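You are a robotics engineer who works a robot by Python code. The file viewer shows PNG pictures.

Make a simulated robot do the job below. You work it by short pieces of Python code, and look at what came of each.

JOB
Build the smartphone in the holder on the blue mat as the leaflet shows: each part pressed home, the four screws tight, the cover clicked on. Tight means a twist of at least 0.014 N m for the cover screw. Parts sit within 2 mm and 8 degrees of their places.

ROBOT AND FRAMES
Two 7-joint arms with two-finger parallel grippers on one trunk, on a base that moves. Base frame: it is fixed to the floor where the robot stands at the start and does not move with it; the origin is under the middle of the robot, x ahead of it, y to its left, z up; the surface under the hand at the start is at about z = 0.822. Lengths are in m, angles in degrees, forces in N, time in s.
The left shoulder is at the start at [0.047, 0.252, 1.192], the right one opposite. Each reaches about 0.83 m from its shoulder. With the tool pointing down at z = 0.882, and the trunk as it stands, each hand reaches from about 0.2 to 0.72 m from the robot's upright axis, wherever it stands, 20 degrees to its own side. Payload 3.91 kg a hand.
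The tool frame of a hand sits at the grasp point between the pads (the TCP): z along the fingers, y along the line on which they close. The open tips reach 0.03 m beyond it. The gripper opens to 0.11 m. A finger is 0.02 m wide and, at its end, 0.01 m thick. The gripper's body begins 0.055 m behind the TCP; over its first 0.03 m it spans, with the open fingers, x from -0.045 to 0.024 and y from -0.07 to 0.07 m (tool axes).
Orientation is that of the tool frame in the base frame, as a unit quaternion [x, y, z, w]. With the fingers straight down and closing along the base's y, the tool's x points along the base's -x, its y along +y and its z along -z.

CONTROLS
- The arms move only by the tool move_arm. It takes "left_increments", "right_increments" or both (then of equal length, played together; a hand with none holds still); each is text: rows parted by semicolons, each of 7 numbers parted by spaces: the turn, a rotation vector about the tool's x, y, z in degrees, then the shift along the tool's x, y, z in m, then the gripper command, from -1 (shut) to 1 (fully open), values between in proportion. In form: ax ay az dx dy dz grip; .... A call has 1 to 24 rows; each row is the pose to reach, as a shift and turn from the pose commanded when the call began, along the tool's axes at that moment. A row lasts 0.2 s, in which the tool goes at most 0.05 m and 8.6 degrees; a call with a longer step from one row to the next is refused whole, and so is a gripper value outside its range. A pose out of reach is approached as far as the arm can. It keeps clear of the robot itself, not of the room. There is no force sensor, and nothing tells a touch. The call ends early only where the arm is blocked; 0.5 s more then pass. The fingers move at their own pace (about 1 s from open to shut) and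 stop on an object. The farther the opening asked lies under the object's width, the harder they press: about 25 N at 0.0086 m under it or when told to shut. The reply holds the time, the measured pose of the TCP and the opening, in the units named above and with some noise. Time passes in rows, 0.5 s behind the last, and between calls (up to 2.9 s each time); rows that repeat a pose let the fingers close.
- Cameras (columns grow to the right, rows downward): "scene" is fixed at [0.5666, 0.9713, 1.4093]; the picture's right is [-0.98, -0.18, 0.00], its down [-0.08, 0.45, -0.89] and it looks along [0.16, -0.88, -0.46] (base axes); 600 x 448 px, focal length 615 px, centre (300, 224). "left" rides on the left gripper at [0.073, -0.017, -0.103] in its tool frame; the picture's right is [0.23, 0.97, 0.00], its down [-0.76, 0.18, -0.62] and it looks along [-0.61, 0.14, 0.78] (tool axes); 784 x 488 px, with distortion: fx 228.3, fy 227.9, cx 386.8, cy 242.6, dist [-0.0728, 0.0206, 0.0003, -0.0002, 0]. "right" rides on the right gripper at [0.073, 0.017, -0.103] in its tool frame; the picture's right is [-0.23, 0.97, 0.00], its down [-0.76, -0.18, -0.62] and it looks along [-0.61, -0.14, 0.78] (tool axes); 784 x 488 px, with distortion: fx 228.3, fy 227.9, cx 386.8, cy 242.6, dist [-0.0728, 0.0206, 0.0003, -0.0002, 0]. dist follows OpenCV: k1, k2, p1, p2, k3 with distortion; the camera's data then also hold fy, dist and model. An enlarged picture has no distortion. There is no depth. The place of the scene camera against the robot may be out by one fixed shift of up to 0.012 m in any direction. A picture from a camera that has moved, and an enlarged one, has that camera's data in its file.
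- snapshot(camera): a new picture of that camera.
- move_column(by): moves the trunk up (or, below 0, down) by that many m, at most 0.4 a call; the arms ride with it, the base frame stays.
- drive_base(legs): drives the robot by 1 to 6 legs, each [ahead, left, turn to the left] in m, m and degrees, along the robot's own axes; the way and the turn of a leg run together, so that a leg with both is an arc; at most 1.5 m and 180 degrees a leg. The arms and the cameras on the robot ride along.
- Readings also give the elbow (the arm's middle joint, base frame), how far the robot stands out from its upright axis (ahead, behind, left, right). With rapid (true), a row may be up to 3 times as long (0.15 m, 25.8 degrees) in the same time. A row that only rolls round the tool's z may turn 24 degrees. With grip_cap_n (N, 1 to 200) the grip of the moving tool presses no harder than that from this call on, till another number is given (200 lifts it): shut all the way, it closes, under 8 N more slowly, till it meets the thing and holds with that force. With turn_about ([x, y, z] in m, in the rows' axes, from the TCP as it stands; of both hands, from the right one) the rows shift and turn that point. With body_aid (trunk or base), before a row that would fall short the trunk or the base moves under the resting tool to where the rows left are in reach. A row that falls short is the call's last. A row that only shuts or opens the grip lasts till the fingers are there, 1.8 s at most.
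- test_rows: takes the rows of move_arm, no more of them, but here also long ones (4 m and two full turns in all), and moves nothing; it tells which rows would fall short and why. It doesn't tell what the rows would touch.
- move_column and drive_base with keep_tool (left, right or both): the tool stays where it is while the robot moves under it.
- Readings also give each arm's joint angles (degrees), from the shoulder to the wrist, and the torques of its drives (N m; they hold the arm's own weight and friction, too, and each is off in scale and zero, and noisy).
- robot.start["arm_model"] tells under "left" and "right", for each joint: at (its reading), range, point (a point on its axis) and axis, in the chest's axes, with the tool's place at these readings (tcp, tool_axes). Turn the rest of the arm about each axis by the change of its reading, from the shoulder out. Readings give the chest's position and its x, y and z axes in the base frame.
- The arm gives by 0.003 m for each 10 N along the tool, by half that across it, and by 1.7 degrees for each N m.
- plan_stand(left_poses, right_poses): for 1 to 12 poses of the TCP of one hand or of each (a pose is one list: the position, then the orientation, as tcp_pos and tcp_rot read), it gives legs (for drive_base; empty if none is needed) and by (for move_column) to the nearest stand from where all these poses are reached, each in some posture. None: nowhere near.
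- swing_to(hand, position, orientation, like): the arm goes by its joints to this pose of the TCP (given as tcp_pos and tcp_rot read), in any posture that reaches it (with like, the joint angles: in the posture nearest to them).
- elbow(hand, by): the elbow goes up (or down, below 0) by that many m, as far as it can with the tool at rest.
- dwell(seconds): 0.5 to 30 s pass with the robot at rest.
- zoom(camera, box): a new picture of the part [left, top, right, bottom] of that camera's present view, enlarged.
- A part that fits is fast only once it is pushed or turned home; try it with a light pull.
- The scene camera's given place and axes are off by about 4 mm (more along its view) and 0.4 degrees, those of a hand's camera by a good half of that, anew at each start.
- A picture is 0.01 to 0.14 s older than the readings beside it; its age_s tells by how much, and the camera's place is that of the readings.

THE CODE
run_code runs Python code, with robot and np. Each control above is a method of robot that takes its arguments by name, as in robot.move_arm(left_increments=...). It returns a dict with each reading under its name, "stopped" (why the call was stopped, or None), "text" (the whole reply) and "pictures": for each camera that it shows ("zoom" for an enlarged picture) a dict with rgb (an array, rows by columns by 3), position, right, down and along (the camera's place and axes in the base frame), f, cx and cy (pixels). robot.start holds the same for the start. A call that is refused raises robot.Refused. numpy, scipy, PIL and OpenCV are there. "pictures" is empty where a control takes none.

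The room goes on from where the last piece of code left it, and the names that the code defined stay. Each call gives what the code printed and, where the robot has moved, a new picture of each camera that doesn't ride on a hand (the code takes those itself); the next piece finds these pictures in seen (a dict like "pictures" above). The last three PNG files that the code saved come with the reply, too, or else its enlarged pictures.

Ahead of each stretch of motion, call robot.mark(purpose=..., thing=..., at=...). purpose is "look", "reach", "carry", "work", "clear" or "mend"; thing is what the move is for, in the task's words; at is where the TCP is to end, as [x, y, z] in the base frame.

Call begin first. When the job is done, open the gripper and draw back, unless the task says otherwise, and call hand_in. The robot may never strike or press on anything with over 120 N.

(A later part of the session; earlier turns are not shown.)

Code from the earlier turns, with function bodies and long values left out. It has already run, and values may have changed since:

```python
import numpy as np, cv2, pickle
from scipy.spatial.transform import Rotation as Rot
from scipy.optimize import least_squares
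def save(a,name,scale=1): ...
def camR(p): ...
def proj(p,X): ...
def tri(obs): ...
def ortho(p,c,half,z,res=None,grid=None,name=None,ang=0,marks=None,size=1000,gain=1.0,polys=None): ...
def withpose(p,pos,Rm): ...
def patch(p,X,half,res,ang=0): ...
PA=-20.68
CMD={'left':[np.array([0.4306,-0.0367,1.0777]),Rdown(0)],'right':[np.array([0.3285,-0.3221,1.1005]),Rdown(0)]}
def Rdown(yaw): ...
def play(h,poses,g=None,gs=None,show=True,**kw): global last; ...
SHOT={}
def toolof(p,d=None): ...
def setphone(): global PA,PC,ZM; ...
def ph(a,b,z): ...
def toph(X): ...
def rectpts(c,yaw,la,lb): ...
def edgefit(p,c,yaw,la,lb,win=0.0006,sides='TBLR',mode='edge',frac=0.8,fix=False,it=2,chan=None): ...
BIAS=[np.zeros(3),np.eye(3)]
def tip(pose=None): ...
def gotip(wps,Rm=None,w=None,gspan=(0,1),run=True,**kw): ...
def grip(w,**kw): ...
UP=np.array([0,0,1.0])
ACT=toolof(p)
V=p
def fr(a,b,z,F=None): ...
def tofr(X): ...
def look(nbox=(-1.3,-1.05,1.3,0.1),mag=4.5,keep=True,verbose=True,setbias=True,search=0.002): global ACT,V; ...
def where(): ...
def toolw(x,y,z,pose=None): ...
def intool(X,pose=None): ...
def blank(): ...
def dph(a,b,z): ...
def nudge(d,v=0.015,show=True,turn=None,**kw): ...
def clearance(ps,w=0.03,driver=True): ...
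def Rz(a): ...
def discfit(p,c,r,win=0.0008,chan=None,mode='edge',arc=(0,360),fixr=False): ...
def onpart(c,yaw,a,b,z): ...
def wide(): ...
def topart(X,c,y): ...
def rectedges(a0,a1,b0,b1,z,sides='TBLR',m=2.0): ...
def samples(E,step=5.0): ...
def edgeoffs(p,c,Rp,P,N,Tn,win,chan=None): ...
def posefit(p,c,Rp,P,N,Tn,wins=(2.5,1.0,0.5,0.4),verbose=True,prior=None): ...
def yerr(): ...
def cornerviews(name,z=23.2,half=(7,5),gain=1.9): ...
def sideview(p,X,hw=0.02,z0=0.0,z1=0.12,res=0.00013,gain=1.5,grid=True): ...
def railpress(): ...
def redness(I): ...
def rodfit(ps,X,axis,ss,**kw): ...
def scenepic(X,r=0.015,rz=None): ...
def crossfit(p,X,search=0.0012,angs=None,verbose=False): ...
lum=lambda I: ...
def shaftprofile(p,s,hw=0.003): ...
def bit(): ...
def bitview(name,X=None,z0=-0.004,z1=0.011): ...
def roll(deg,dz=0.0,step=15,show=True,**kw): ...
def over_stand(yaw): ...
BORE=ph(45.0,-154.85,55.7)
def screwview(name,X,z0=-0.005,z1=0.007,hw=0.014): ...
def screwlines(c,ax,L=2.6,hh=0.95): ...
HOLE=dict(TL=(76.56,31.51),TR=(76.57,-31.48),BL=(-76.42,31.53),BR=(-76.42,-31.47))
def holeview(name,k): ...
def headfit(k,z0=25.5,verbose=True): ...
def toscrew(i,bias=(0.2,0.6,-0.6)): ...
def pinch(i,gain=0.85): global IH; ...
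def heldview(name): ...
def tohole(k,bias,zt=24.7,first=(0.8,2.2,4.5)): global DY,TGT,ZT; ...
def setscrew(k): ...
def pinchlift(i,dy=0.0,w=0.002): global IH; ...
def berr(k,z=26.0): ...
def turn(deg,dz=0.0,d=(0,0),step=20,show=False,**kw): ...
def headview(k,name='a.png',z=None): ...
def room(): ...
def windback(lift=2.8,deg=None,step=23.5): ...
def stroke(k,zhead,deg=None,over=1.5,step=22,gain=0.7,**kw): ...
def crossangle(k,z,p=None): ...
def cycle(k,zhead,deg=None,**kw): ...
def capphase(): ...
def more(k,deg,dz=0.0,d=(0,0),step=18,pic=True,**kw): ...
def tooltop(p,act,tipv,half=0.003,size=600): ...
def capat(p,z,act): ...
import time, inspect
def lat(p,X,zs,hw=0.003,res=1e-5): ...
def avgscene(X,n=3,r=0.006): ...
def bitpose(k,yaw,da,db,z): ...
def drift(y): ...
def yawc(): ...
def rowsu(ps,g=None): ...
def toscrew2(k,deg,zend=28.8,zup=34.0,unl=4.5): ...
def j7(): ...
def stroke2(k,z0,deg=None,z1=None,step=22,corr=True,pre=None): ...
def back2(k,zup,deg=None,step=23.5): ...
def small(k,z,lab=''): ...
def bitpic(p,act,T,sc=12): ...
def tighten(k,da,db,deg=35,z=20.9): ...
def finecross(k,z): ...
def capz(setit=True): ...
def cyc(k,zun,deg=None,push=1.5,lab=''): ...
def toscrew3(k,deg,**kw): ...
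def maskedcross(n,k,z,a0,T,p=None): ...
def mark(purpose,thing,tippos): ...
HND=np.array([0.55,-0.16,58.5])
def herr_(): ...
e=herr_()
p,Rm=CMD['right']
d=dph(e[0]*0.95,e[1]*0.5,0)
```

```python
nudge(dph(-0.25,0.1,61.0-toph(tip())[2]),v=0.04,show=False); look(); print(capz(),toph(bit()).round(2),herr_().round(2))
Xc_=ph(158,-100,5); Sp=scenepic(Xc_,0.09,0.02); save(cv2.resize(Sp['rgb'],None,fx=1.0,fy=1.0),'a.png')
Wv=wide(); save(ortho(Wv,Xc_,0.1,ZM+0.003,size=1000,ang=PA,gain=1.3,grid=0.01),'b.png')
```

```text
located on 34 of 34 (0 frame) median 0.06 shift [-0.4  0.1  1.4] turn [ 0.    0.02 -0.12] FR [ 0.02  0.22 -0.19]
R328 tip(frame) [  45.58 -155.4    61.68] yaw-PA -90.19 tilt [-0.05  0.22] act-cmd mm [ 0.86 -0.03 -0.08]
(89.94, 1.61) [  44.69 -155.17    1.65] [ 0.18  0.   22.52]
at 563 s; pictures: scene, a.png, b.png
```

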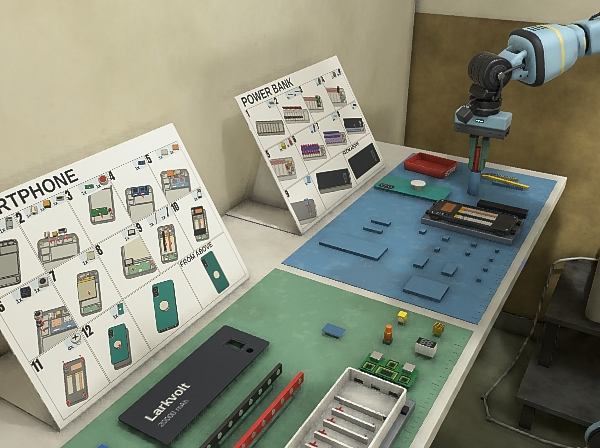

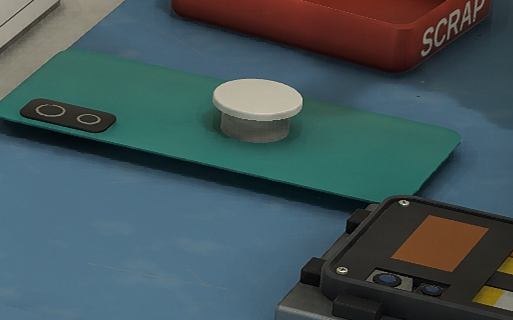

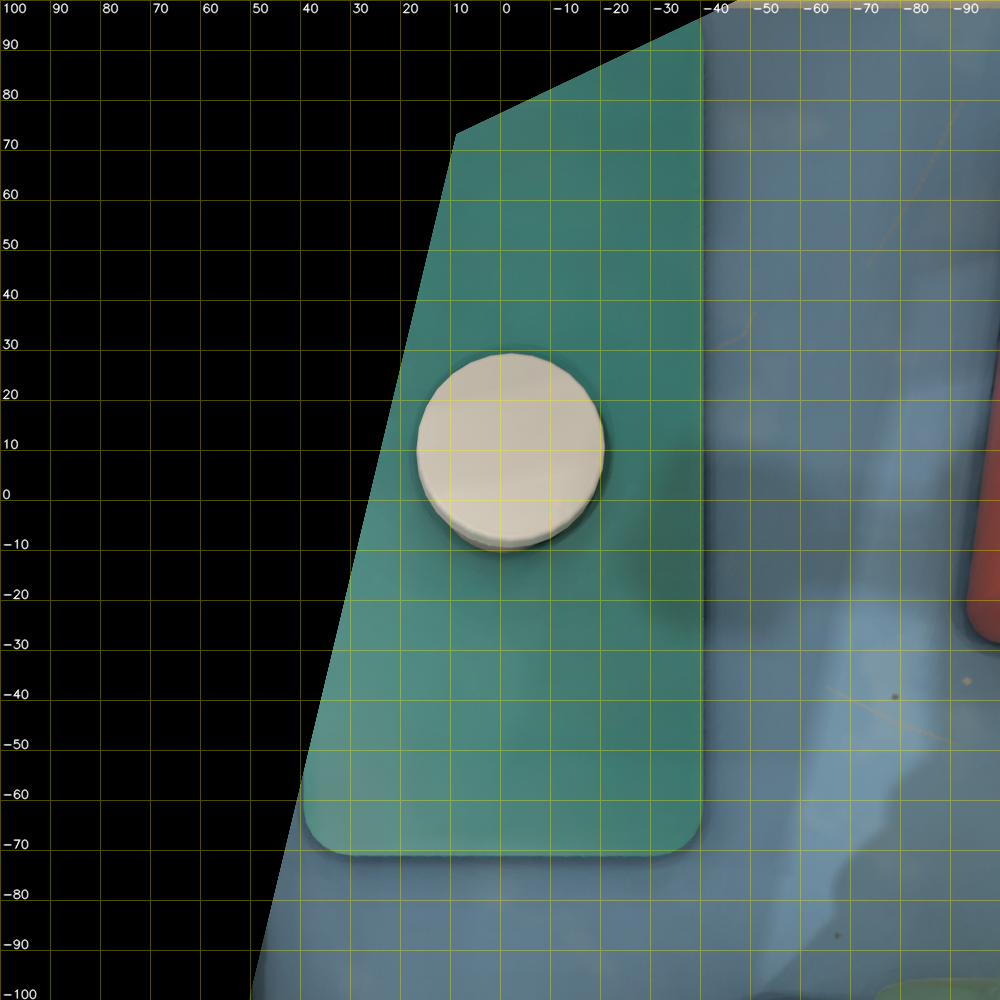

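```python
print(last['right_width'],toph(tip()).round(2))
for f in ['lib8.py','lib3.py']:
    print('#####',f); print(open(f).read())
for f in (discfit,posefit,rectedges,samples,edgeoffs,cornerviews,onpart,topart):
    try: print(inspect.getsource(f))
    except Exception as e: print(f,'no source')
```

```text
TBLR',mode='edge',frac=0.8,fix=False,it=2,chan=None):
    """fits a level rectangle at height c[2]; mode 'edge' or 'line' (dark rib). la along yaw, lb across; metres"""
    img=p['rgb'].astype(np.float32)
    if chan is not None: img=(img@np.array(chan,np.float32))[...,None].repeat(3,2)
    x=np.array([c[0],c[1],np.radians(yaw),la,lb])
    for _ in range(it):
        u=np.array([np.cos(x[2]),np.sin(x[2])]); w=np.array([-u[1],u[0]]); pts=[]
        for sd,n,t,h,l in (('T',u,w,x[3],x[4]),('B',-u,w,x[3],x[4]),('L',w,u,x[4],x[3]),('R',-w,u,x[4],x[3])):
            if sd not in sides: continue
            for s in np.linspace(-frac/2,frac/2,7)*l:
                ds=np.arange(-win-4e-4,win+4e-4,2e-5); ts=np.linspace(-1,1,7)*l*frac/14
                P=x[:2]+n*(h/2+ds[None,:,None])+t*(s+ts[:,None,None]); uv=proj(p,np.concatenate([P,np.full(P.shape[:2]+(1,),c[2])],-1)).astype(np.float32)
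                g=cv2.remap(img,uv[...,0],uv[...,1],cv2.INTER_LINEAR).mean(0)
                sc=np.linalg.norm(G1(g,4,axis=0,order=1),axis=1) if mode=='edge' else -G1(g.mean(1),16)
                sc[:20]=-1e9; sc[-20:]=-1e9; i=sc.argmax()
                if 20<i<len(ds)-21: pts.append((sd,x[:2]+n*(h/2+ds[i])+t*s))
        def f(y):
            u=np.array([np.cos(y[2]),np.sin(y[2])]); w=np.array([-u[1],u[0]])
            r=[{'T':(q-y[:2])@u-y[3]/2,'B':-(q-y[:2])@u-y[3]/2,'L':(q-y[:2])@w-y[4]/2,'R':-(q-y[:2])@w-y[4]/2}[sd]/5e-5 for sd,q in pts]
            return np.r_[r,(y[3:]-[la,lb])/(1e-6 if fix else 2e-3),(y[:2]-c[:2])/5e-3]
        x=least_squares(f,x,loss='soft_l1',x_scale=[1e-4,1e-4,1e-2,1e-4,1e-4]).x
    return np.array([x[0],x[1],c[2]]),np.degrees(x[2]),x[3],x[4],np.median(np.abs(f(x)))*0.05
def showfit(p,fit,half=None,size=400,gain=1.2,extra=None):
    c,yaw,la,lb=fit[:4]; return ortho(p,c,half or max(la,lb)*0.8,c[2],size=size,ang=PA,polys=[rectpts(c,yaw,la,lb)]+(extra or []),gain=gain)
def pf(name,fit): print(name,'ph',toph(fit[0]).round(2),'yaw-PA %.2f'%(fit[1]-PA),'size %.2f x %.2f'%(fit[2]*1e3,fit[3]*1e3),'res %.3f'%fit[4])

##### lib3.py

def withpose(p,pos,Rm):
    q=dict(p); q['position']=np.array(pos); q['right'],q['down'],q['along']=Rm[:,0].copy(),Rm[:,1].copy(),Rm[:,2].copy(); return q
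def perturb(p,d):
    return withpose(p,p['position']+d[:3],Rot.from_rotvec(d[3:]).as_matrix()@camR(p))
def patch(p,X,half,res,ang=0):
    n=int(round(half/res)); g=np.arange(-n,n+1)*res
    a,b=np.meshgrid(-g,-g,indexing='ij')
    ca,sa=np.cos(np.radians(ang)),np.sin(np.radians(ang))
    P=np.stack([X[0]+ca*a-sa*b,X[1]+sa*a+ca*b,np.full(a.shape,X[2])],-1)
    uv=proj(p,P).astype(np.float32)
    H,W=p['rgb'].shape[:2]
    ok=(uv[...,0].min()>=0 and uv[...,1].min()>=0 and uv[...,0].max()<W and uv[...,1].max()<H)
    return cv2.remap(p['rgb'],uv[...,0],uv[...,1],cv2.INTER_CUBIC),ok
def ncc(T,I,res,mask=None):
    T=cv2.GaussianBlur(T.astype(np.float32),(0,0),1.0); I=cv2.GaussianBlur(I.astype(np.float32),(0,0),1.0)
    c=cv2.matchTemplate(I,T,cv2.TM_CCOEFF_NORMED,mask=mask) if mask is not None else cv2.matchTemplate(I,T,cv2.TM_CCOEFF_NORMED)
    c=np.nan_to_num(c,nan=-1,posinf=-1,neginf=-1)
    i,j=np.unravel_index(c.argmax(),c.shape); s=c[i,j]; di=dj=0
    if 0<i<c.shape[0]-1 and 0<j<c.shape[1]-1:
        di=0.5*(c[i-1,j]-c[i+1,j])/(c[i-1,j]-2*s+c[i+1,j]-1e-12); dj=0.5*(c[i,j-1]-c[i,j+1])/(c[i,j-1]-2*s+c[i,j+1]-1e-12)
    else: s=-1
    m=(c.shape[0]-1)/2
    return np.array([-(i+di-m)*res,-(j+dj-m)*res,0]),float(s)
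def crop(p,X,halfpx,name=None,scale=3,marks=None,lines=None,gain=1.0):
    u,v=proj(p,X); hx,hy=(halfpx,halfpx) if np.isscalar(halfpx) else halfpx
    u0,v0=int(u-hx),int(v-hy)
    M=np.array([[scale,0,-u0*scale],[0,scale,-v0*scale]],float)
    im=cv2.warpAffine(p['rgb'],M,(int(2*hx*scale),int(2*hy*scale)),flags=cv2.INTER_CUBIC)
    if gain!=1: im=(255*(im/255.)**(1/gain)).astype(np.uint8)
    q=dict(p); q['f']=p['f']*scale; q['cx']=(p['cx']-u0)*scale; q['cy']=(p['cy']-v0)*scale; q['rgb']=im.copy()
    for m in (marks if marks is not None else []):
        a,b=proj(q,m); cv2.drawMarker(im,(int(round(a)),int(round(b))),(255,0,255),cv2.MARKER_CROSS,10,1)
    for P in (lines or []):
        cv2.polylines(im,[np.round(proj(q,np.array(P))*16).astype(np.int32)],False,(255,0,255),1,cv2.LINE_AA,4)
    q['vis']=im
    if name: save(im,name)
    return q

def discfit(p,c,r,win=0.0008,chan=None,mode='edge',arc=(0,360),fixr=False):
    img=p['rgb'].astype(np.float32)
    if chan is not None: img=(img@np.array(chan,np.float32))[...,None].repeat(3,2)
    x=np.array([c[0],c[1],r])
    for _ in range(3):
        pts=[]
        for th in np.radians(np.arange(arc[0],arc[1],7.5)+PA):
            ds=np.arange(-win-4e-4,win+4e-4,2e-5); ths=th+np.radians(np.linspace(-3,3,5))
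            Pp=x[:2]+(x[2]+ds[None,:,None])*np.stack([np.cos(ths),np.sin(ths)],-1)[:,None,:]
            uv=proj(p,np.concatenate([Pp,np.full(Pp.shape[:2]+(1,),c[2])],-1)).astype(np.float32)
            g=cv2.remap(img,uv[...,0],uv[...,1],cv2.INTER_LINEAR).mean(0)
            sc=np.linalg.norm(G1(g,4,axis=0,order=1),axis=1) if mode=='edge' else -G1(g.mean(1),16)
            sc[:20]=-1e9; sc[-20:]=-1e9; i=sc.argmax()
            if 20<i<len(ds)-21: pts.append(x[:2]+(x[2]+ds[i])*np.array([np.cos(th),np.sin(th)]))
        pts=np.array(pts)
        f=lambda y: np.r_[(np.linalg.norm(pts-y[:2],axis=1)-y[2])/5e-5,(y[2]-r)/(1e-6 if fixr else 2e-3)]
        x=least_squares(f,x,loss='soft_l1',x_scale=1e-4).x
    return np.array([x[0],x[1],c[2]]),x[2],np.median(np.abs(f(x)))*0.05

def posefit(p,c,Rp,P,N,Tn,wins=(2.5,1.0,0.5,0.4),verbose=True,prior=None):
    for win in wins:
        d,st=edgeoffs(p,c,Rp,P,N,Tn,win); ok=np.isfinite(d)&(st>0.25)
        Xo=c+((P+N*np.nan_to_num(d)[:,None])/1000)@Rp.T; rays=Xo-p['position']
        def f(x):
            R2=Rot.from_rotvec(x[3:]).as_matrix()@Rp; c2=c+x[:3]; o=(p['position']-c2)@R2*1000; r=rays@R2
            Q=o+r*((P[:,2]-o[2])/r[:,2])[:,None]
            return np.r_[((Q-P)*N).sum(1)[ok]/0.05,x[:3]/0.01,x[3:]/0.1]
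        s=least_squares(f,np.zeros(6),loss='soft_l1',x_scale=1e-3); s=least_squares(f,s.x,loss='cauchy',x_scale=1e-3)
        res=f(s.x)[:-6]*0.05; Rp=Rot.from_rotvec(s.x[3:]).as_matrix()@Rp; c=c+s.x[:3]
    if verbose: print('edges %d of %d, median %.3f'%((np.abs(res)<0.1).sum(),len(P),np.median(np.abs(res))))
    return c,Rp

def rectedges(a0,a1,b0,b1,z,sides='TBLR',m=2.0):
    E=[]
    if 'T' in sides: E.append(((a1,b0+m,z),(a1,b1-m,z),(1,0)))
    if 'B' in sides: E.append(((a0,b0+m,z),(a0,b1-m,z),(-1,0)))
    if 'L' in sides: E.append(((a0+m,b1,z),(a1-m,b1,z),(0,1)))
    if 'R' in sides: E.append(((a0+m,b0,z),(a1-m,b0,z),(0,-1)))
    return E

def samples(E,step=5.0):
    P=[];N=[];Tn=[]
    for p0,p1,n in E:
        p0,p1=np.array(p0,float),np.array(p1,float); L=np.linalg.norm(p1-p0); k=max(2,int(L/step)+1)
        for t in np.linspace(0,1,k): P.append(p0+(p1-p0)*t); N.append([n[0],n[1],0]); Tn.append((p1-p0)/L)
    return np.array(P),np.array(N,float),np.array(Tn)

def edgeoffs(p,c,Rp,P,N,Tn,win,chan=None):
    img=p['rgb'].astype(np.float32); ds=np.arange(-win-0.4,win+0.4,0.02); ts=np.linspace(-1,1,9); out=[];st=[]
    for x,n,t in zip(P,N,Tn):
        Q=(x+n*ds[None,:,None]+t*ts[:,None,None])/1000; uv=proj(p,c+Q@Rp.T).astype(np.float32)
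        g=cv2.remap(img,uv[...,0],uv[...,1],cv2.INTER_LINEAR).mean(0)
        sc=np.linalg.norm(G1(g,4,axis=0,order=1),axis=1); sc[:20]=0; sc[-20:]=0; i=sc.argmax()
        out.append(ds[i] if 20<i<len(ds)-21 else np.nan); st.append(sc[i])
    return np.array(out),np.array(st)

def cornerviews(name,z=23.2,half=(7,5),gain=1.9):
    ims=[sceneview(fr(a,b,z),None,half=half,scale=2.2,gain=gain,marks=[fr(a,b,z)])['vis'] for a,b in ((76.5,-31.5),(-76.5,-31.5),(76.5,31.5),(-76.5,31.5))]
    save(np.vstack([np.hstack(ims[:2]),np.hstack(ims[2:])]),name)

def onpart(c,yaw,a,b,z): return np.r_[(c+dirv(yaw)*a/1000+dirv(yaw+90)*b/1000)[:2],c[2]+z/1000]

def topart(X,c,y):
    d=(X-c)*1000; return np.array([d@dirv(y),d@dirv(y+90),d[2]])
at 563 s; pictures: none, as the robot has not moved
```

```python
cs=[ph(158+12+sa*84,-100+sb*40,5) for sa in(-1,1) for sb in(-1,1)]
good=[]
for n,s in SHOT.items():
    p_=s['p']; H_,W_=p_['rgb'].shape[:2]; 
    try: uv=np.array([proj(p_,c) for c in cs])
    except Exception: continue
    ins=[(10<u<W_-10 and 10<v<H_-10 and ((c-p_['position'])@camR(p_))[2]>0.02) for (u,v),c in zip(uv,cs)]
    if sum(ins)>=3: good.append((n,sum(ins),toph(p_['position']).round(0)))
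for g in good: print(g)
X=ph(158,-100,10); Sp=avgscene(X,n=3,r=0.03)
a=sideview(Sp,X,hw=0.024,z0=-0.005,z1=0.035,res=0.00005); save(a,'a.png')
X2=ph(86,-100,3); Sp2=scenepic(X2,0.045,0.01); save(cv2.resize(Sp2['rgb'],None,fx=4,fy=4,interpolation=cv2.INTER_CUBIC),'b.png')
```

```text
('S0', np.int64(4), array([-274., 1155.,  595.]))
('R0', np.int64(4), array([-115., -153.,  379.]))
('L0', np.int64(4), array([-111.,  116.,  361.]))
('R1', np.int64(4), array([-119.,  -27.,  379.]))
('R98', np.int64(3), array([ 74.,  48., 156.]))
('R106', np.int64(3), array([ 73.,  47., 153.]))
('R107', np.int64(3), array([ 73.,  48., 154.]))
('R215', np.int64(3), array([-34., -28., 204.]))
('R222', np.int64(3), array([ 62., -82., 223.]))
('R223', np.int64(3), array([ 60., -82., 215.]))
('R224', np.int64(3), array([ 61., -82., 215.]))
('R225', np.int64(3), array([ 61., -81., 216.]))
('R226', np.int64(3), array([ 61., -83., 215.]))
('R227', np.int64(3), array([ 61., -83., 215.]))
('R228', np.int64(3), array([ 61., -83., 215.]))
('R229', np.int64(3), array([ 62., -81., 214.]))
('R230', np.int64(3), array([ 61., -81., 214.]))
('R244', np.int64(3), array([ 94.,  42., 159.]))
('R251', np.int64(3), array([ 93.,  42., 159.]))
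('R252', np.int64(3), array([ 93.,  40., 158.]))
('R253', np.int64(3), array([ 93.,  41., 156.]))
('R269', np.int64(3), array([ 37.,  35., 216.]))
('R271', np.int64(4), array([ 41., -98., 217.]))
('R273', np.int64(4), array([ 41., -99., 216.]))
('R275', np.int64(4), array([ 40., -97., 216.]))
('R277', np.int64(4), array([ 40., -98., 216.]))
('R279', np.int64(4), array([ 70.,  45., 214.]))
('R288', np.int64(4), array([  47., -102.,  210.]))
('R290', np.int64(3), array([  61., -104.,  211.]))
('R291', np.int64(4), array([ 32., -91., 211.]))
('R309', np.int64(3), array([-127.,  -21.,  216.]))
('R313', np.int64(3), array([-116.,  -92.,  217.]))
('R315', np.int64(3), array([-117.,  -92.,  217.]))
('R317', np.int64(3), array([-117.,  -92.,  217.]))
('R319', np.int64(3), array([-117.,  -91.,  216.]))
('R321', np.int64(4), array([ 14.,  -6., 220.]))
('R322', np.int64(3), array([123.,  90., 215.]))
('R323', np.int64(3), array([122.,  90., 216.]))
('R324', np.int64(3), array([ 63., -83., 221.]))
('R325', np.int64(3), array([ 63., -81., 216.]))
('R326', np.int64(3), array([ 64., -82., 216.]))
('R327', np.int64(3), array([ 63., -83., 212.]))
at 563 s; pictures: a.png, b.png
```

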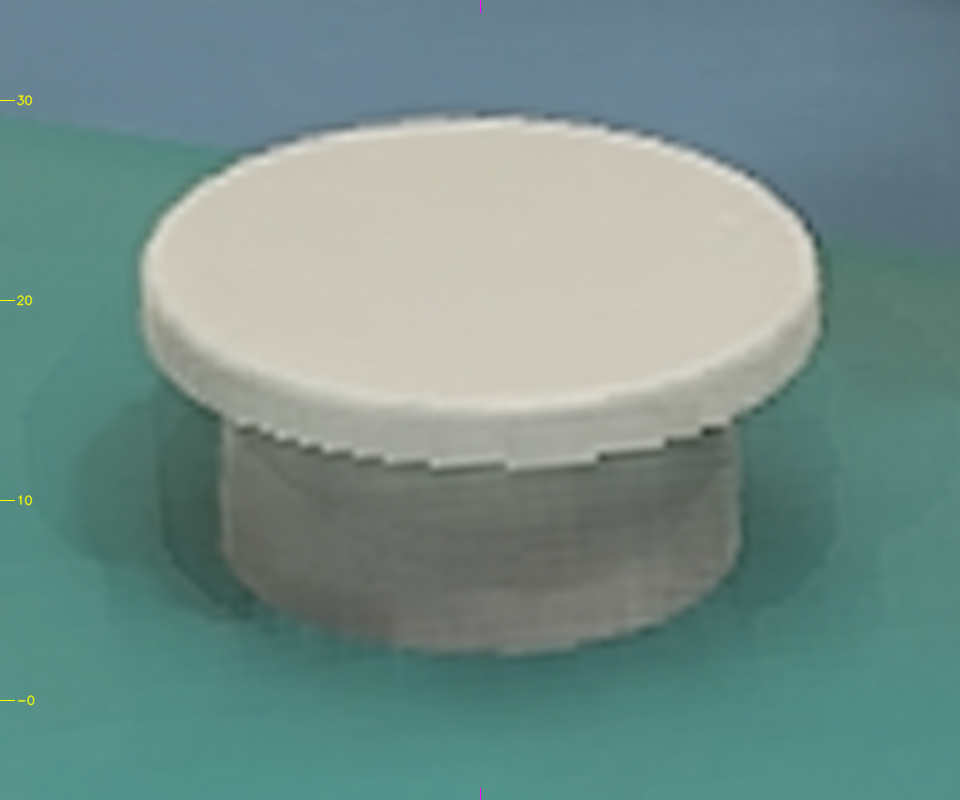

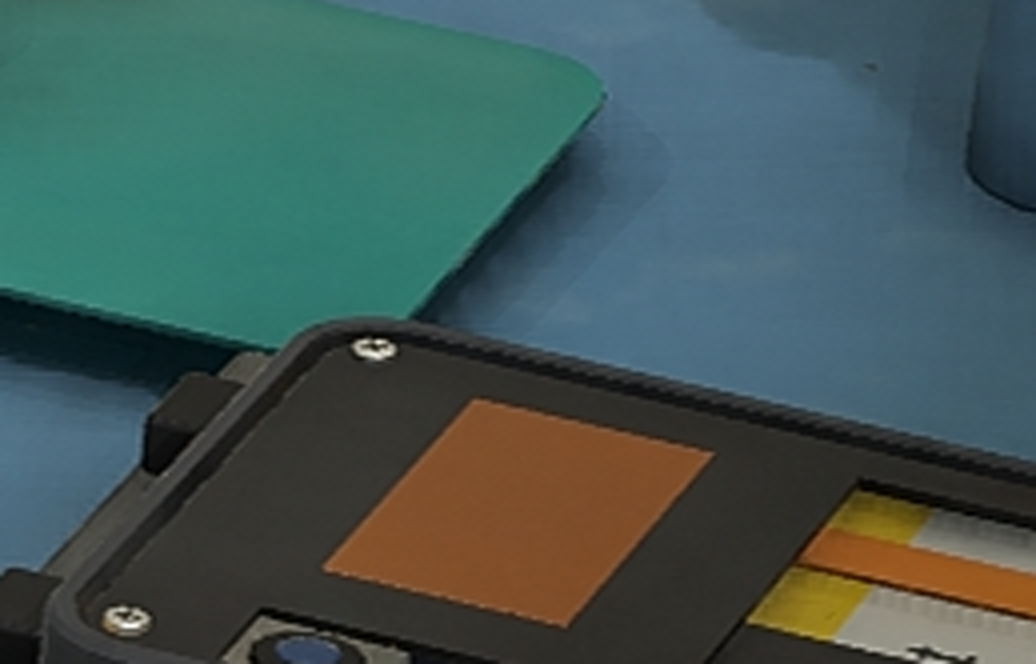

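```python
vs=['R288','R321','R279','R1','R0','R271']
c0=ph(169,-100,7.8)
for n in vs:
    f=edgefit(SHOT[n]['p'],c0,PA,0.167,0.078,win=0.003); f=edgefit(SHOT[n]['p'],*f[:4],win=0.0006); print(n,toph(f[0]).round(2),'%.2f %.2f x %.2f res %.3f'%(f[1]-PA,f[2]*1e3,f[3]*1e3,f[4]))
ks=[]
for n in vs+['R323','R328']:
    p_=SHOT[n]['p']; d=toph(p_['position'])-[158,-100,0]; th=np.degrees(np.arctan2(d[1],d[0]))+180
    c_,r_,e_=discfit(p_,ph(158,-100,21.7),0.017,win=0.0015,arc=(th-100,th+100)); print(n,'knob',toph(c_).round(2),'r %.2f res %.3f'%(r_*1e3,e_)); ks.append((p_,proj(p_,c_)))
KN,e=tri(ks); print(toph(KN),np.array(e)*1000)
save(np.hstack([ortho(SHOT[n]['p'],c0,0.095,c0[2],size=700,ang=PA,gain=1.2,polys=[rectpts(c0,PA,0.167,0.078)]) for n in ('R288','R1')]),'a.png')
```

```text
R288 [170.1  -99.97   7.8 ] -0.02 167.99 x 78.05 res 0.020
R321 [ 170.12 -100.05    7.8 ] 0.00 168.00 x 78.11 res 0.037
R279 [170.63 -99.9    7.8 ] -0.00 166.76 x 78.23 res 0.027
R1 [ 169.99 -100.06    7.8 ] -0.06 168.18 x 77.96 res 0.021
R0 [ 170.11 -100.05    7.8 ] -0.03 168.00 x 78.10 res 0.023
R271 [170.18 -99.97   7.8 ] -0.02 168.01 x 78.06 res 0.013
R288 knob [157.94 -99.99  21.7 ] r 16.91 res 0.020
R321 knob [158.01 -99.99  21.7 ] r 16.94 res 0.022
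R279 knob [158.02 -99.9   21.7 ] r 16.94 res 0.024
R1 knob [ 158.03 -100.04   21.7 ] r 16.94 res 0.036
R0 knob [ 158.11 -100.03   21.7 ] r 16.91 res 0.029
R271 knob [157.97 -99.99  21.7 ] r 16.93 res 0.021
R323 knob [ 158.03 -100.06   21.7 ] r 16.91 res 0.022
R328 knob [ 158.13 -100.11   21.7 ] r 16.88 res 0.021
[ 158.045  -100.0216   21.6738] [0.0833 0.0183 0.0839 0.0188 0.0719 0.0604 0.0464 0.1216]
at 563 s; pictures: a.png
```

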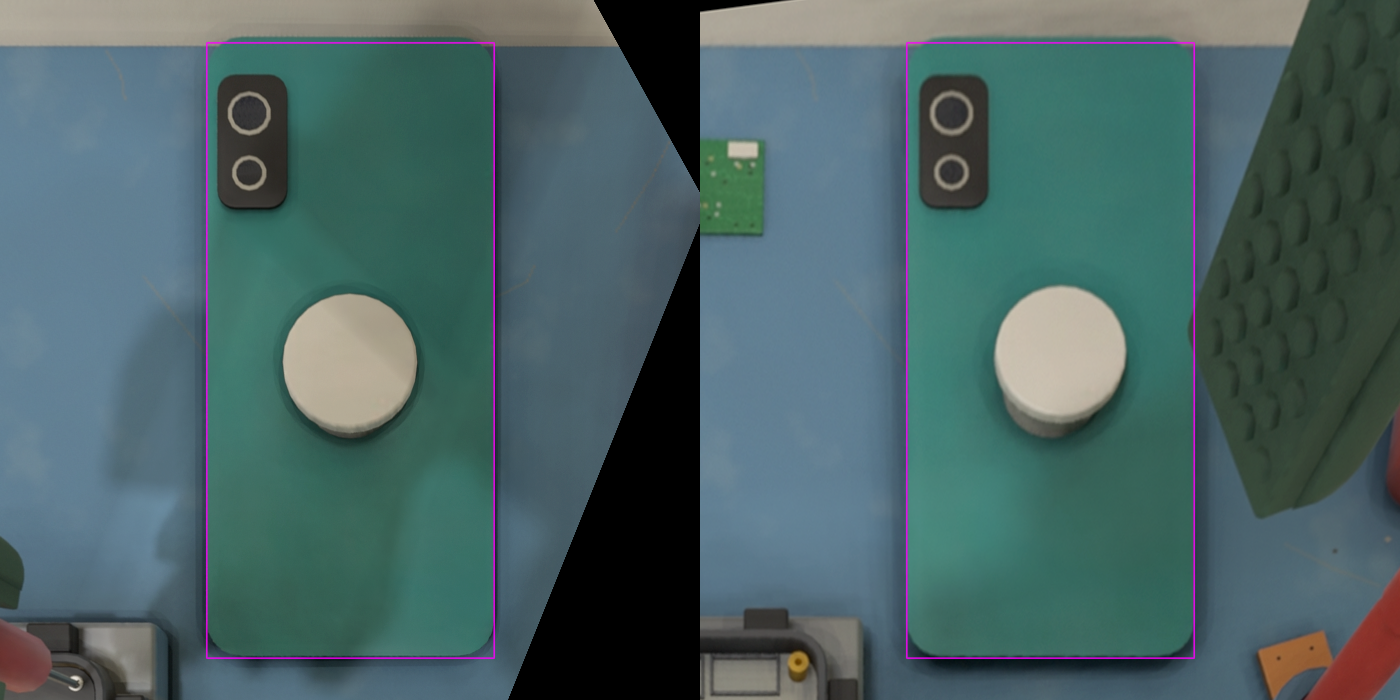

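```python
CVc=ph(170.05,-100.0,7.7); CVy=PA; KN=ph(158.04,-100.0,21.67)
p,Rm=CMD['right']; mark('clear','screwdriver',tip()+dph(3,35,2))
play('right',[(p-UP*0.0009,Rm)],show=False); grip(0.05,show=False,grip_cap_n=20)
Rk=Rdown(PA-90); BIAS[0]=np.array([0.5,-0.2,-0.4])/1000
wps=[ph(46,-118,63),ph(150,-100,58),ph(158.04,-100,44),ph(158.04,-100,27)]
ps,gs=gotip(wps,Rk,v=0.15,acc=0.25,rad=0.02,run=False); print(clearance(ps,0.05),[tuple(toph(p+BIAS[0]+R[:,2]*0.03).round(0).tolist()) for p,R in ps])
if clearance(ps,0.05)[0]>8:
    mark('reach','back cover',ph(158.04,-100,9.4)); gotip(wps,Rk,v=0.15,acc=0.25,rad=0.02); look()
    save(cv2.resize(V['rgb'],None,fx=0.5,fy=0.5,interpolation=cv2.INTER_AREA),'a.png')
```

```text
(np.float64(-6.5), 0, 2) [(45.0, -151.0, 61.0), (45.0, -137.0, 62.0), (56.0, -118.0, 62.0), (84.0, -111.0, 61.0), (111.0, -107.0, 60.0), (139.0, -102.0, 58.0), (157.0, -100.0, 46.0), (158.0, -100.0, 32.0), (158.0, -100.0, 27.0)]
at 564 s; pictures: scene
```

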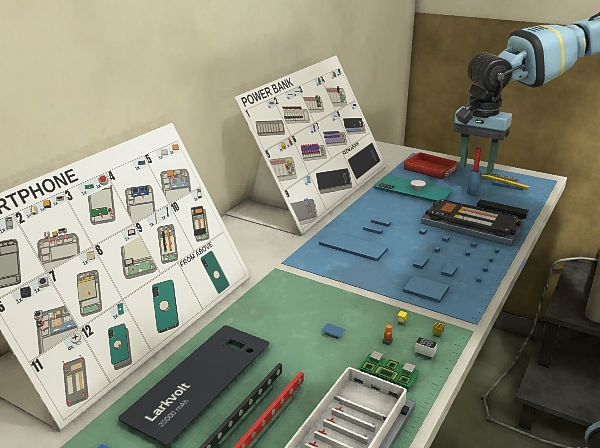

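```python
print(clearance(ps[2:],0.05))
if clearance(ps[2:],0.05)[0]>8:
    mark('reach','back cover',ph(158.04,-100,9.4)); gotip(wps,Rk,v=0.15,acc=0.25,rad=0.02); look()
    save(cv2.resize(V['rgb'],None,fx=0.5,fy=0.5,interpolation=cv2.INTER_AREA),'a.png'); print(intool(KN).round(2))
```

```text
(np.float64(15.8), 0, 2)
t 566.2 tcp [ 0.5305 -0.3494  0.8775] -cmd mm [ 1.   2.2 -0.7] rot err [ 0.02  0.13 -0.35] w 0.0504 q [103.9, 66.1, -103.1, 86.0, -91.3, 70.8, -48.7] elb [0.2482, -0.4247, 1.1666] chest [0.0679, 0.1194, 1.2004]
located on 2 of 2 (0 frame) median 0.01 shift [-0.7 -0.5  0.4] turn [-0.03  0.03 -0.08] FR [ 0.02  0.22 -0.19]
R329 tip(frame) [157.69 -98.16  25.87] yaw-PA -90.08 tilt [0.04 0.05] act-cmd mm [ 0.44  1.44 -1.53]
[-1.52  0.67 34.2 ]
at 566 s; pictures: scene, a.png
```

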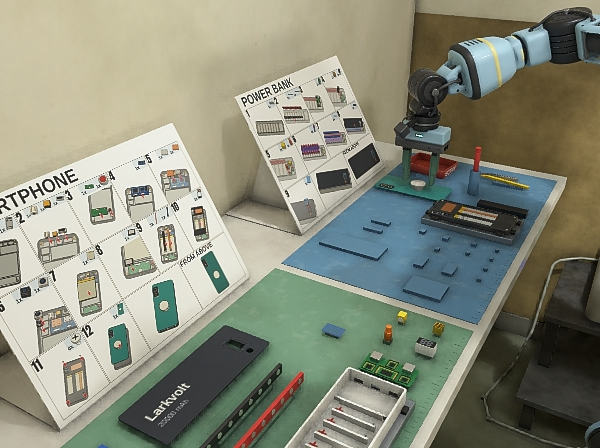

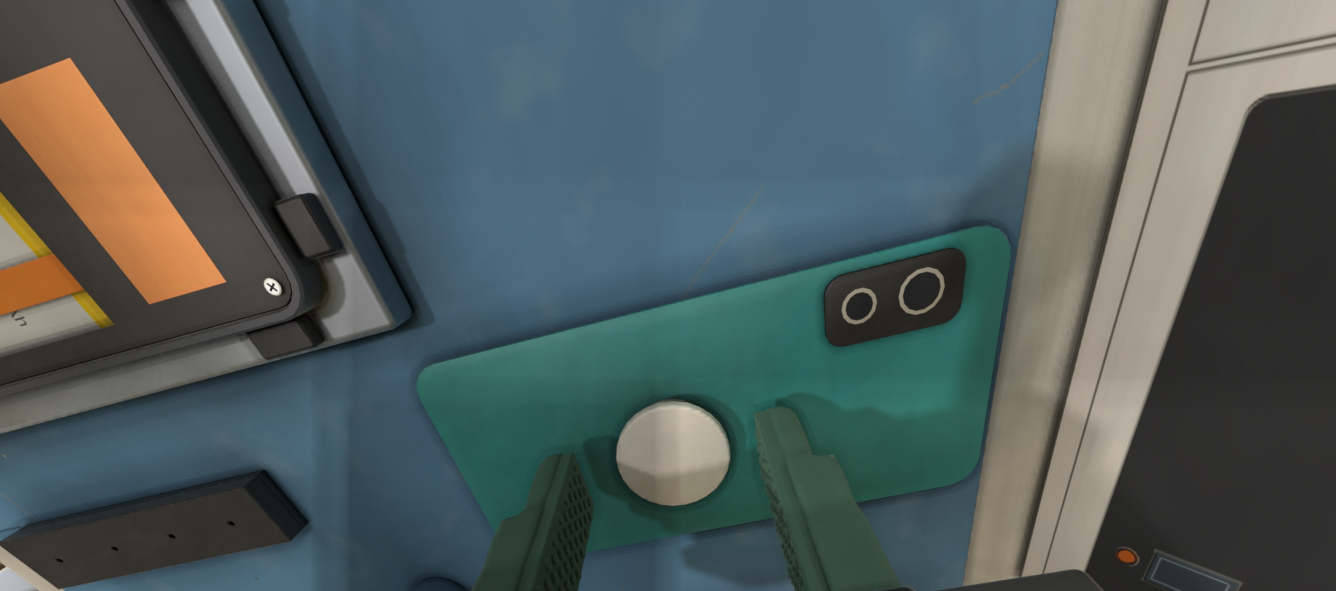

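```python
CVE=[((-72,39,0),(72,39,0),(0,1)),((84,-27,0),(84,27,0),(1,0)),((-84,-27,0),(-84,27,0),(-1,0)),((42,-39,0),(72,-39,0),(0,-1)),((-30,-39,0),(5,-39,0),(0,-1))]
CP_,CN_,CT_=samples(CVE,4.0)
def cvfit(c,Rp,p=None,wins=(2.5,1.0,0.5,0.4)):
    p=p or wide(); c,Rp=posefit(p,c,Rp,CP_,CN_,CT_,wins=wins); return c,Rp,p
c_,Rp_,Wv=cvfit(CVc,Rz(PA))
print(toph(c_).round(2),Rot.from_matrix(Rz(-PA)@Rp_).as_rotvec(degrees=True).round(2))
kn=c_+Rp_@np.array([-12.0,0,13.97])/1000; print('knob in tool',intool(kn).round(2))
def relocate(c_,Rp_,c0,R0):
    "moves the hand's located pose so that the fitted part lies at its known pose"
    global V,ACT
    D=R0@Rp_.T; V=withpose(V,c0+D@(V['position']-c_),D@camR(V)); ACT=toolof(V); BIAS[0]=ACT[0]-CMD['right'][0]; BIAS[1]=ACT[1]@CMD['right'][1].T; where()
relocate(c_,Rp_,CVc,Rz(PA)); print(toph(tip()).round(2))
cc_,rr_,ee_=discfit(wide(),KN,0.0169,win=0.001,arc=(180,360)); print(toph(cc_).round(2),rr_)
```

```text
edges 61 of 82, median 0.005
[170.78 -99.85   8.84] [ 0.89  0.   -0.02]
knob in tool [-1.58  1.41 33.06]
R329 tip(frame) [156.95 -98.06  24.71] yaw-PA -90.07 tilt [-0.8   0.36] act-cmd mm [-0.05  2.23 -2.69]
[156.64 -98.37  24.71]
[157.5  -99.52  21.67] 0.016716484440373384
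at 566 s; pictures: 6738_zoom.png, 6739_zoom.png, 6740_zoom.png
```

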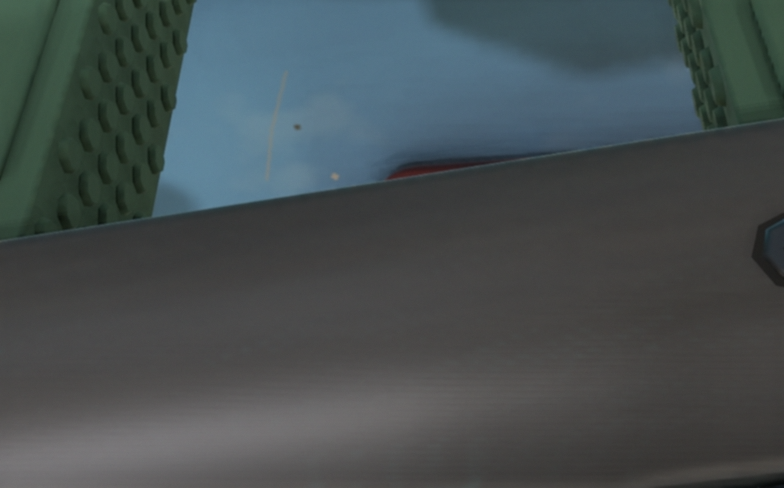

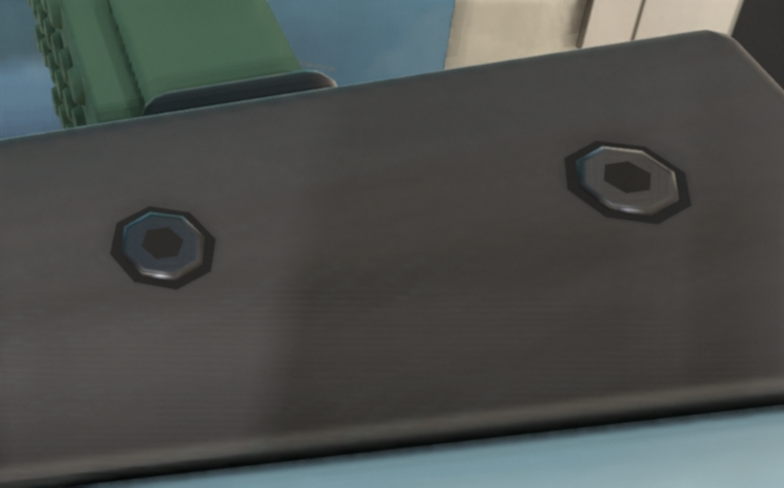

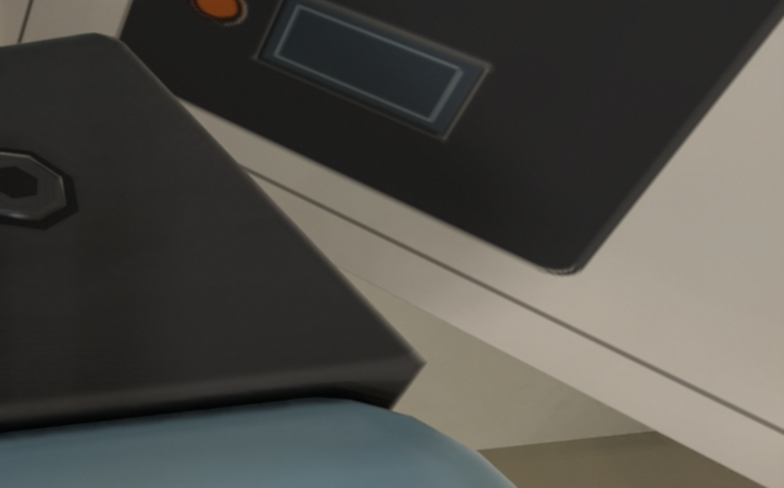

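```python
th=np.radians(np.arange(195,346,7.5)); KP=np.c_[-12+16.93*np.cos(th),16.93*np.sin(th),np.full(len(th),13.97)]; KNn=np.c_[np.cos(th),np.sin(th),0*th]; KT=np.c_[-np.sin(th),np.cos(th),0*th]*0.3
def cvfit(c,Rp,p=None,wins=(2.5,1.0,0.5,0.4),tilt=0.2,show=None,knob=True):
    p=p or wide(); P,N,Tn=(np.vstack([a,b]) for a,b in((CP_,KP),(CN_,KNn),(CT_,KT))) if knob else (CP_,CN_,CT_); R00=Rp.copy()
    for win in wins:
        d,st=edgeoffs(p,c,Rp,P,N,Tn,win); ok=np.isfinite(d)&(st>0.25)
        Xo=c+((P+N*np.nan_to_num(d)[:,None])/1000)@Rp.T; rays=Xo-p['position']
        def f(x):
            R2=Rot.from_rotvec(x[3:]).as_matrix()@Rp; c2=c+x[:3]; o=(p['position']-c2)@R2*1000; r=rays@R2
            Q=o+r*((P[:,2]-o[2])/r[:,2])[:,None]
            return np.r_[((Q-P)*N).sum(1)[ok]/0.05,Rot.from_matrix(R2@R00.T).as_rotvec(degrees=True)[:2]/tilt*3]
        s=least_squares(f,np.zeros(6),loss='soft_l1',x_scale=1e-3); res=np.full(len(P),np.nan); res[ok]=f(s.x)[:-2]*0.05
        Rp=Rot.from_rotvec(s.x[3:]).as_matrix()@Rp; c=c+s.x[:3]
    print('edges %d of %d'%((np.abs(res)<0.15).sum(),len(P)),'median %.3f'%np.nanmedian(np.abs(res)))
    if show:
        im=p['rgb'].copy()
        for x,e in zip(proj(p,c+P@Rp.T/1000),res): cv2.circle(im,(int(x[0]),int(x[1])),5,(0,255,0) if abs(e)<0.15 else (255,0,0),-1)
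        save(cv2.resize(im,None,fx=0.45,fy=0.45,interpolation=cv2.INTER_AREA),show)
    return c,Rp,p
look(); c_,Rp_,Wv=cvfit(CVc,Rz(PA),show='a.png',tilt=0.1)
print(toph(c_).round(2),Rot.from_matrix(Rz(-PA)@Rp_).as_rotvec(degrees=True).round(2))
kn=c_+Rp_@np.array([-12.0,0,13.97])/1000; print('knob in tool',intool(kn).round(2))
```

```text
located on 3 of 3 (0 frame) median 0.02 shift [-0.8 -0.4  0.4] turn [-0.03  0.02 -0.07] FR [ 0.02  0.22 -0.19]
R330 tip(frame) [157.67 -98.15  25.89] yaw-PA -90.08 tilt [0.04 0.04] act-cmd mm [ 0.42  1.46 -1.51]
edges 73 of 103 median 0.024
[170.81 -99.82   8.86] [ 0.84  0.04 -0.02]
knob in tool [-1.56  1.47 33.05]
at 566 s; pictures: a.png
```

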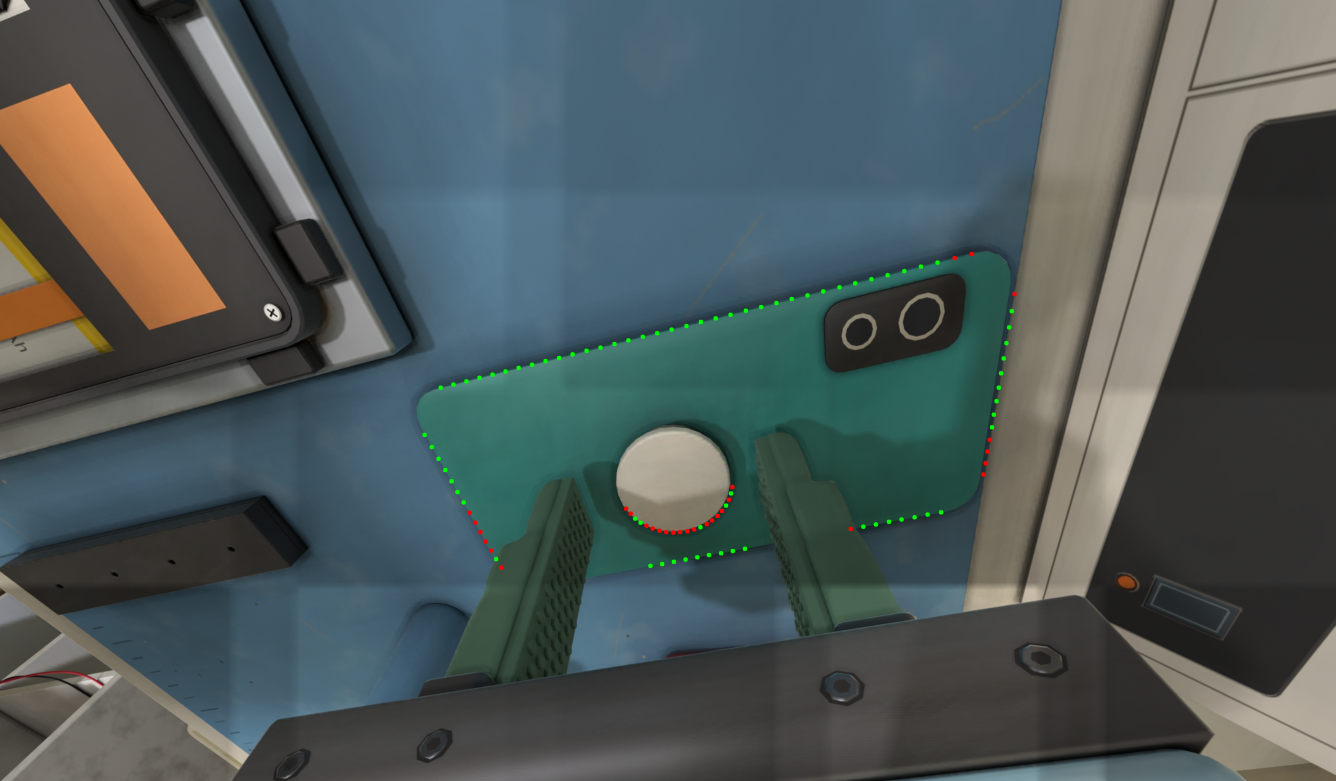

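```python
ims=[ortho(Wv,CVc+dph(a,b,0),0.006,CVc[2],size=400,ang=PA,gain=1.3,polys=[rectpts(CVc,PA,0.168,0.078)])[:400,:400] for a,b in((0,39),(84,10),(-84,10),(-12,-39))]
ims2=[ortho(Wv,KN+dph(a,b,0),0.006,KN[2],size=400,ang=PA,gain=1.0,grid=0.001,polys=[[KN+dph(16.93*np.cos(t),16.93*np.sin(t),0) for t in np.linspace(0,2*np.pi,100)]])[:400,:400] for a,b in((0,17),(17,0),(-17,0),(0,-17))]
save(np.vstack([np.hstack(ims),np.hstack(ims2)]),'a.png')
```

```text
at 566 s; pictures: a.png
```

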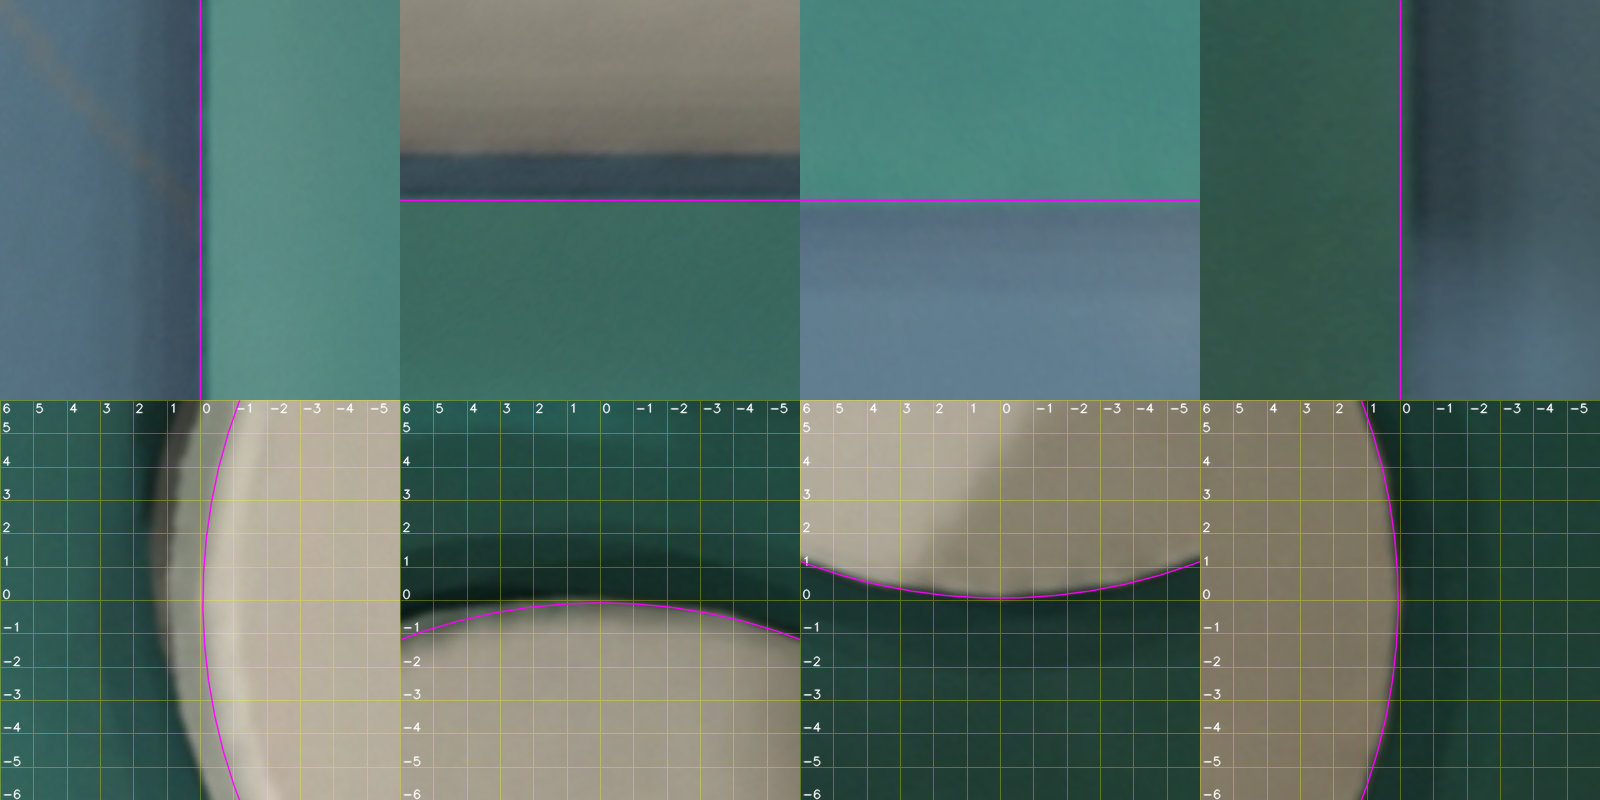

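```python
def greenpic(p):
    I=p['rgb'].astype(np.float32); s=I.sum(2)+10; g=np.clip(((I[...,1]-0.35*I[...,0]-0.65*I[...,2])/s)*1500+60,0,255); q=dict(p); q['rgb']=np.dstack([g]*3).astype(np.uint8); return q
gotip([ph(158.04,-100,19),ph(158.04,-100,9.6)],Rdown(PA-90),v=0.04,acc=0.1,rad=0.004); look()
c_,Rp_,Wv=cvfit(CVc,Rz(PA),p=greenpic(wide()),wins=(1.2,0.6,0.4),show='a.png',tilt=0.1,knob=False)
print(toph(c_).round(2),Rot.from_matrix(Rz(-PA)@Rp_).as_rotvec(degrees=True).round(2),'knob in tool',intool(KN).round(2),intool(c_+Rp_@np.array([-12.0,0,13.97])/1000).round(2))
```

```text
t 567.5 tcp [ 0.53   -0.3519  0.8617] -cmd mm [ 0.4  1.4 -0.2] rot err [-0.01  0.26  0.08] w 0.0504 q [102.1, 65.5, -103.3, 84.6, -91.6, 68.7, -49.9] elb [0.25, -0.4249, 1.1646] chest [0.0678, 0.1194, 1.2005]
located on 1 of 1 (0 frame) median 0.00 shift [-0.2  0.1 -0.1] turn [ 0.01  0.01 -0.  ] FR [ 0.02  0.22 -0.19]
R331 tip(frame) [ 158.58 -100.83   10.98] yaw-PA -89.56 tilt [ 0.06 -0.03] act-cmd mm [ 0.21  0.27 -0.13]
edges 77 of 82 median 0.020
[169.83 -99.85   8.54] [-0.19 -0.05  0.05] knob in tool [ 1.17 -0.21 19.31] [ 1.35 -0.44 18.48]
at 567 s; pictures: scene, a.png
```

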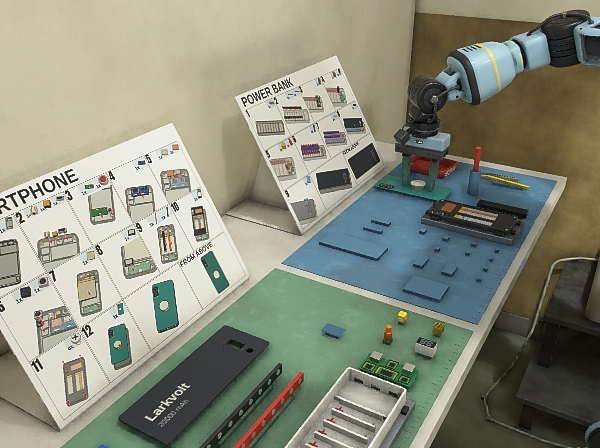

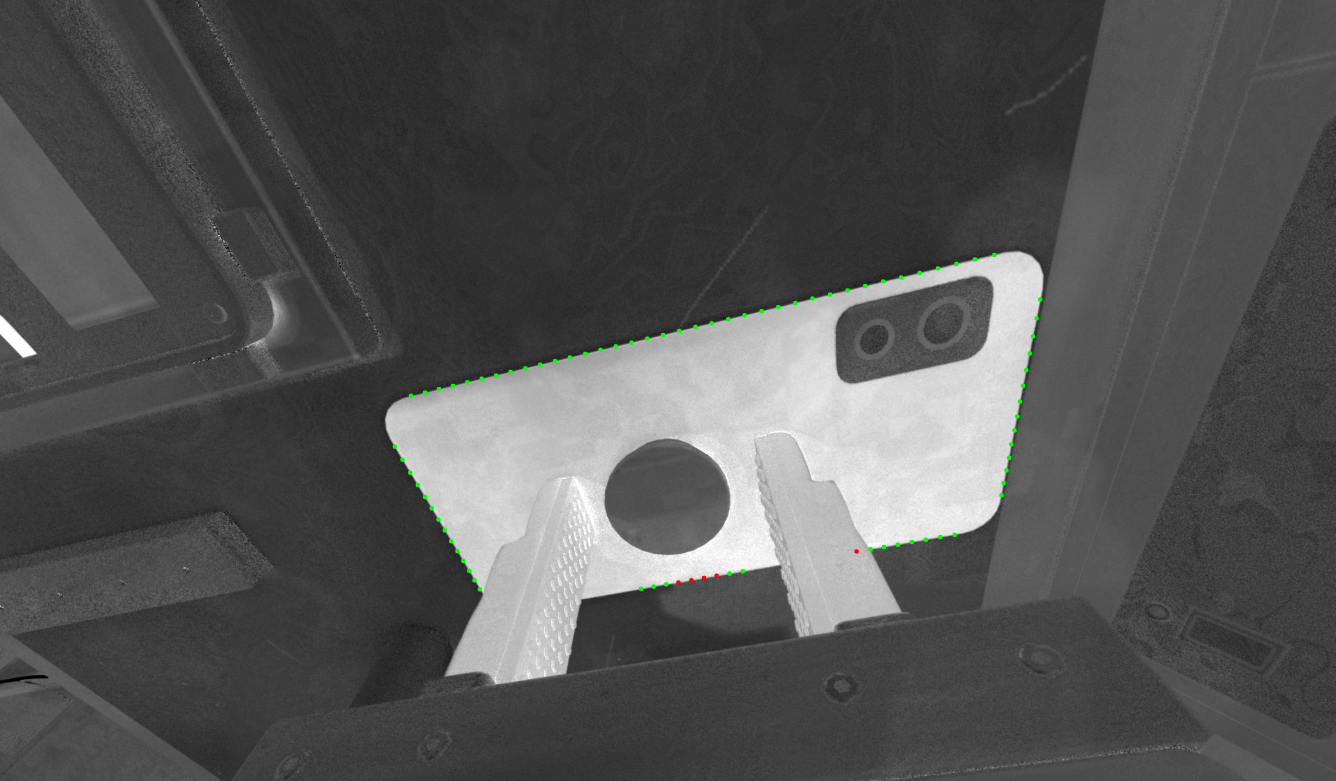

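```python
ims=[sideview(avgscene(fr(*HOLE[k],24.5),n=4,r=0.008),fr(*HOLE[k],24.5),hw=0.004,z0=0.020,z1=0.029,res=0.009/450)[:450,:400] for k in ('TL','TR','BL','BR')]
ims2=[]
for k in ('TL','TR','BL','BR'):
    best=None
    for n in ['R324','R325','R326','R327','R328','R329','R330','R323','R321']:
        if n not in SHOT: continue
        p_=SHOT[n]['p']; X=fr(*HOLE[k],24.58)
        if ((X-p_['position'])@camR(p_))[2]<0.02 or not patch(p_,X,0.004,1e-4)[1]: continue
        c,an,s=crossfit(p_,X,search=0.0012)
        if best is None or s>best[0]: best=(s,n,an,c,p_)
    if best: print(k,best[:3],tofr(best[3]).round(2)); ims2.append(ortho(best[4],best[3],0.003,best[3][2],size=400,ang=PA)[:400,:400])
    else: ims2.append(np.zeros((400,400,3),np.uint8))
save(np.vstack([np.hstack(ims),np.hstack(ims2)]),'a.png')
Sp=scenepic(ph(0,0,23),0.09,0.005); save(cv2.resize(Sp['rgb'],None,fx=1.6,fy=1.6,interpolation=cv2.INTER_CUBIC),'b.png')
```

```text
TL (0.9733735918998718, 'R321', np.float64(9.0)) [76.56 31.51 24.58]
TR (0.9835244417190552, 'R321', np.float64(31.5)) [ 76.58 -31.5   24.58]
BL (0.8905726075172424, 'R323', np.float64(4.5)) [-76.42  31.54  24.58]
BR (0.9814087152481079, 'R327', np.float64(28.5)) [-76.4  -31.56  24.58]
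at 567 s; pictures: a.png, b.png
```

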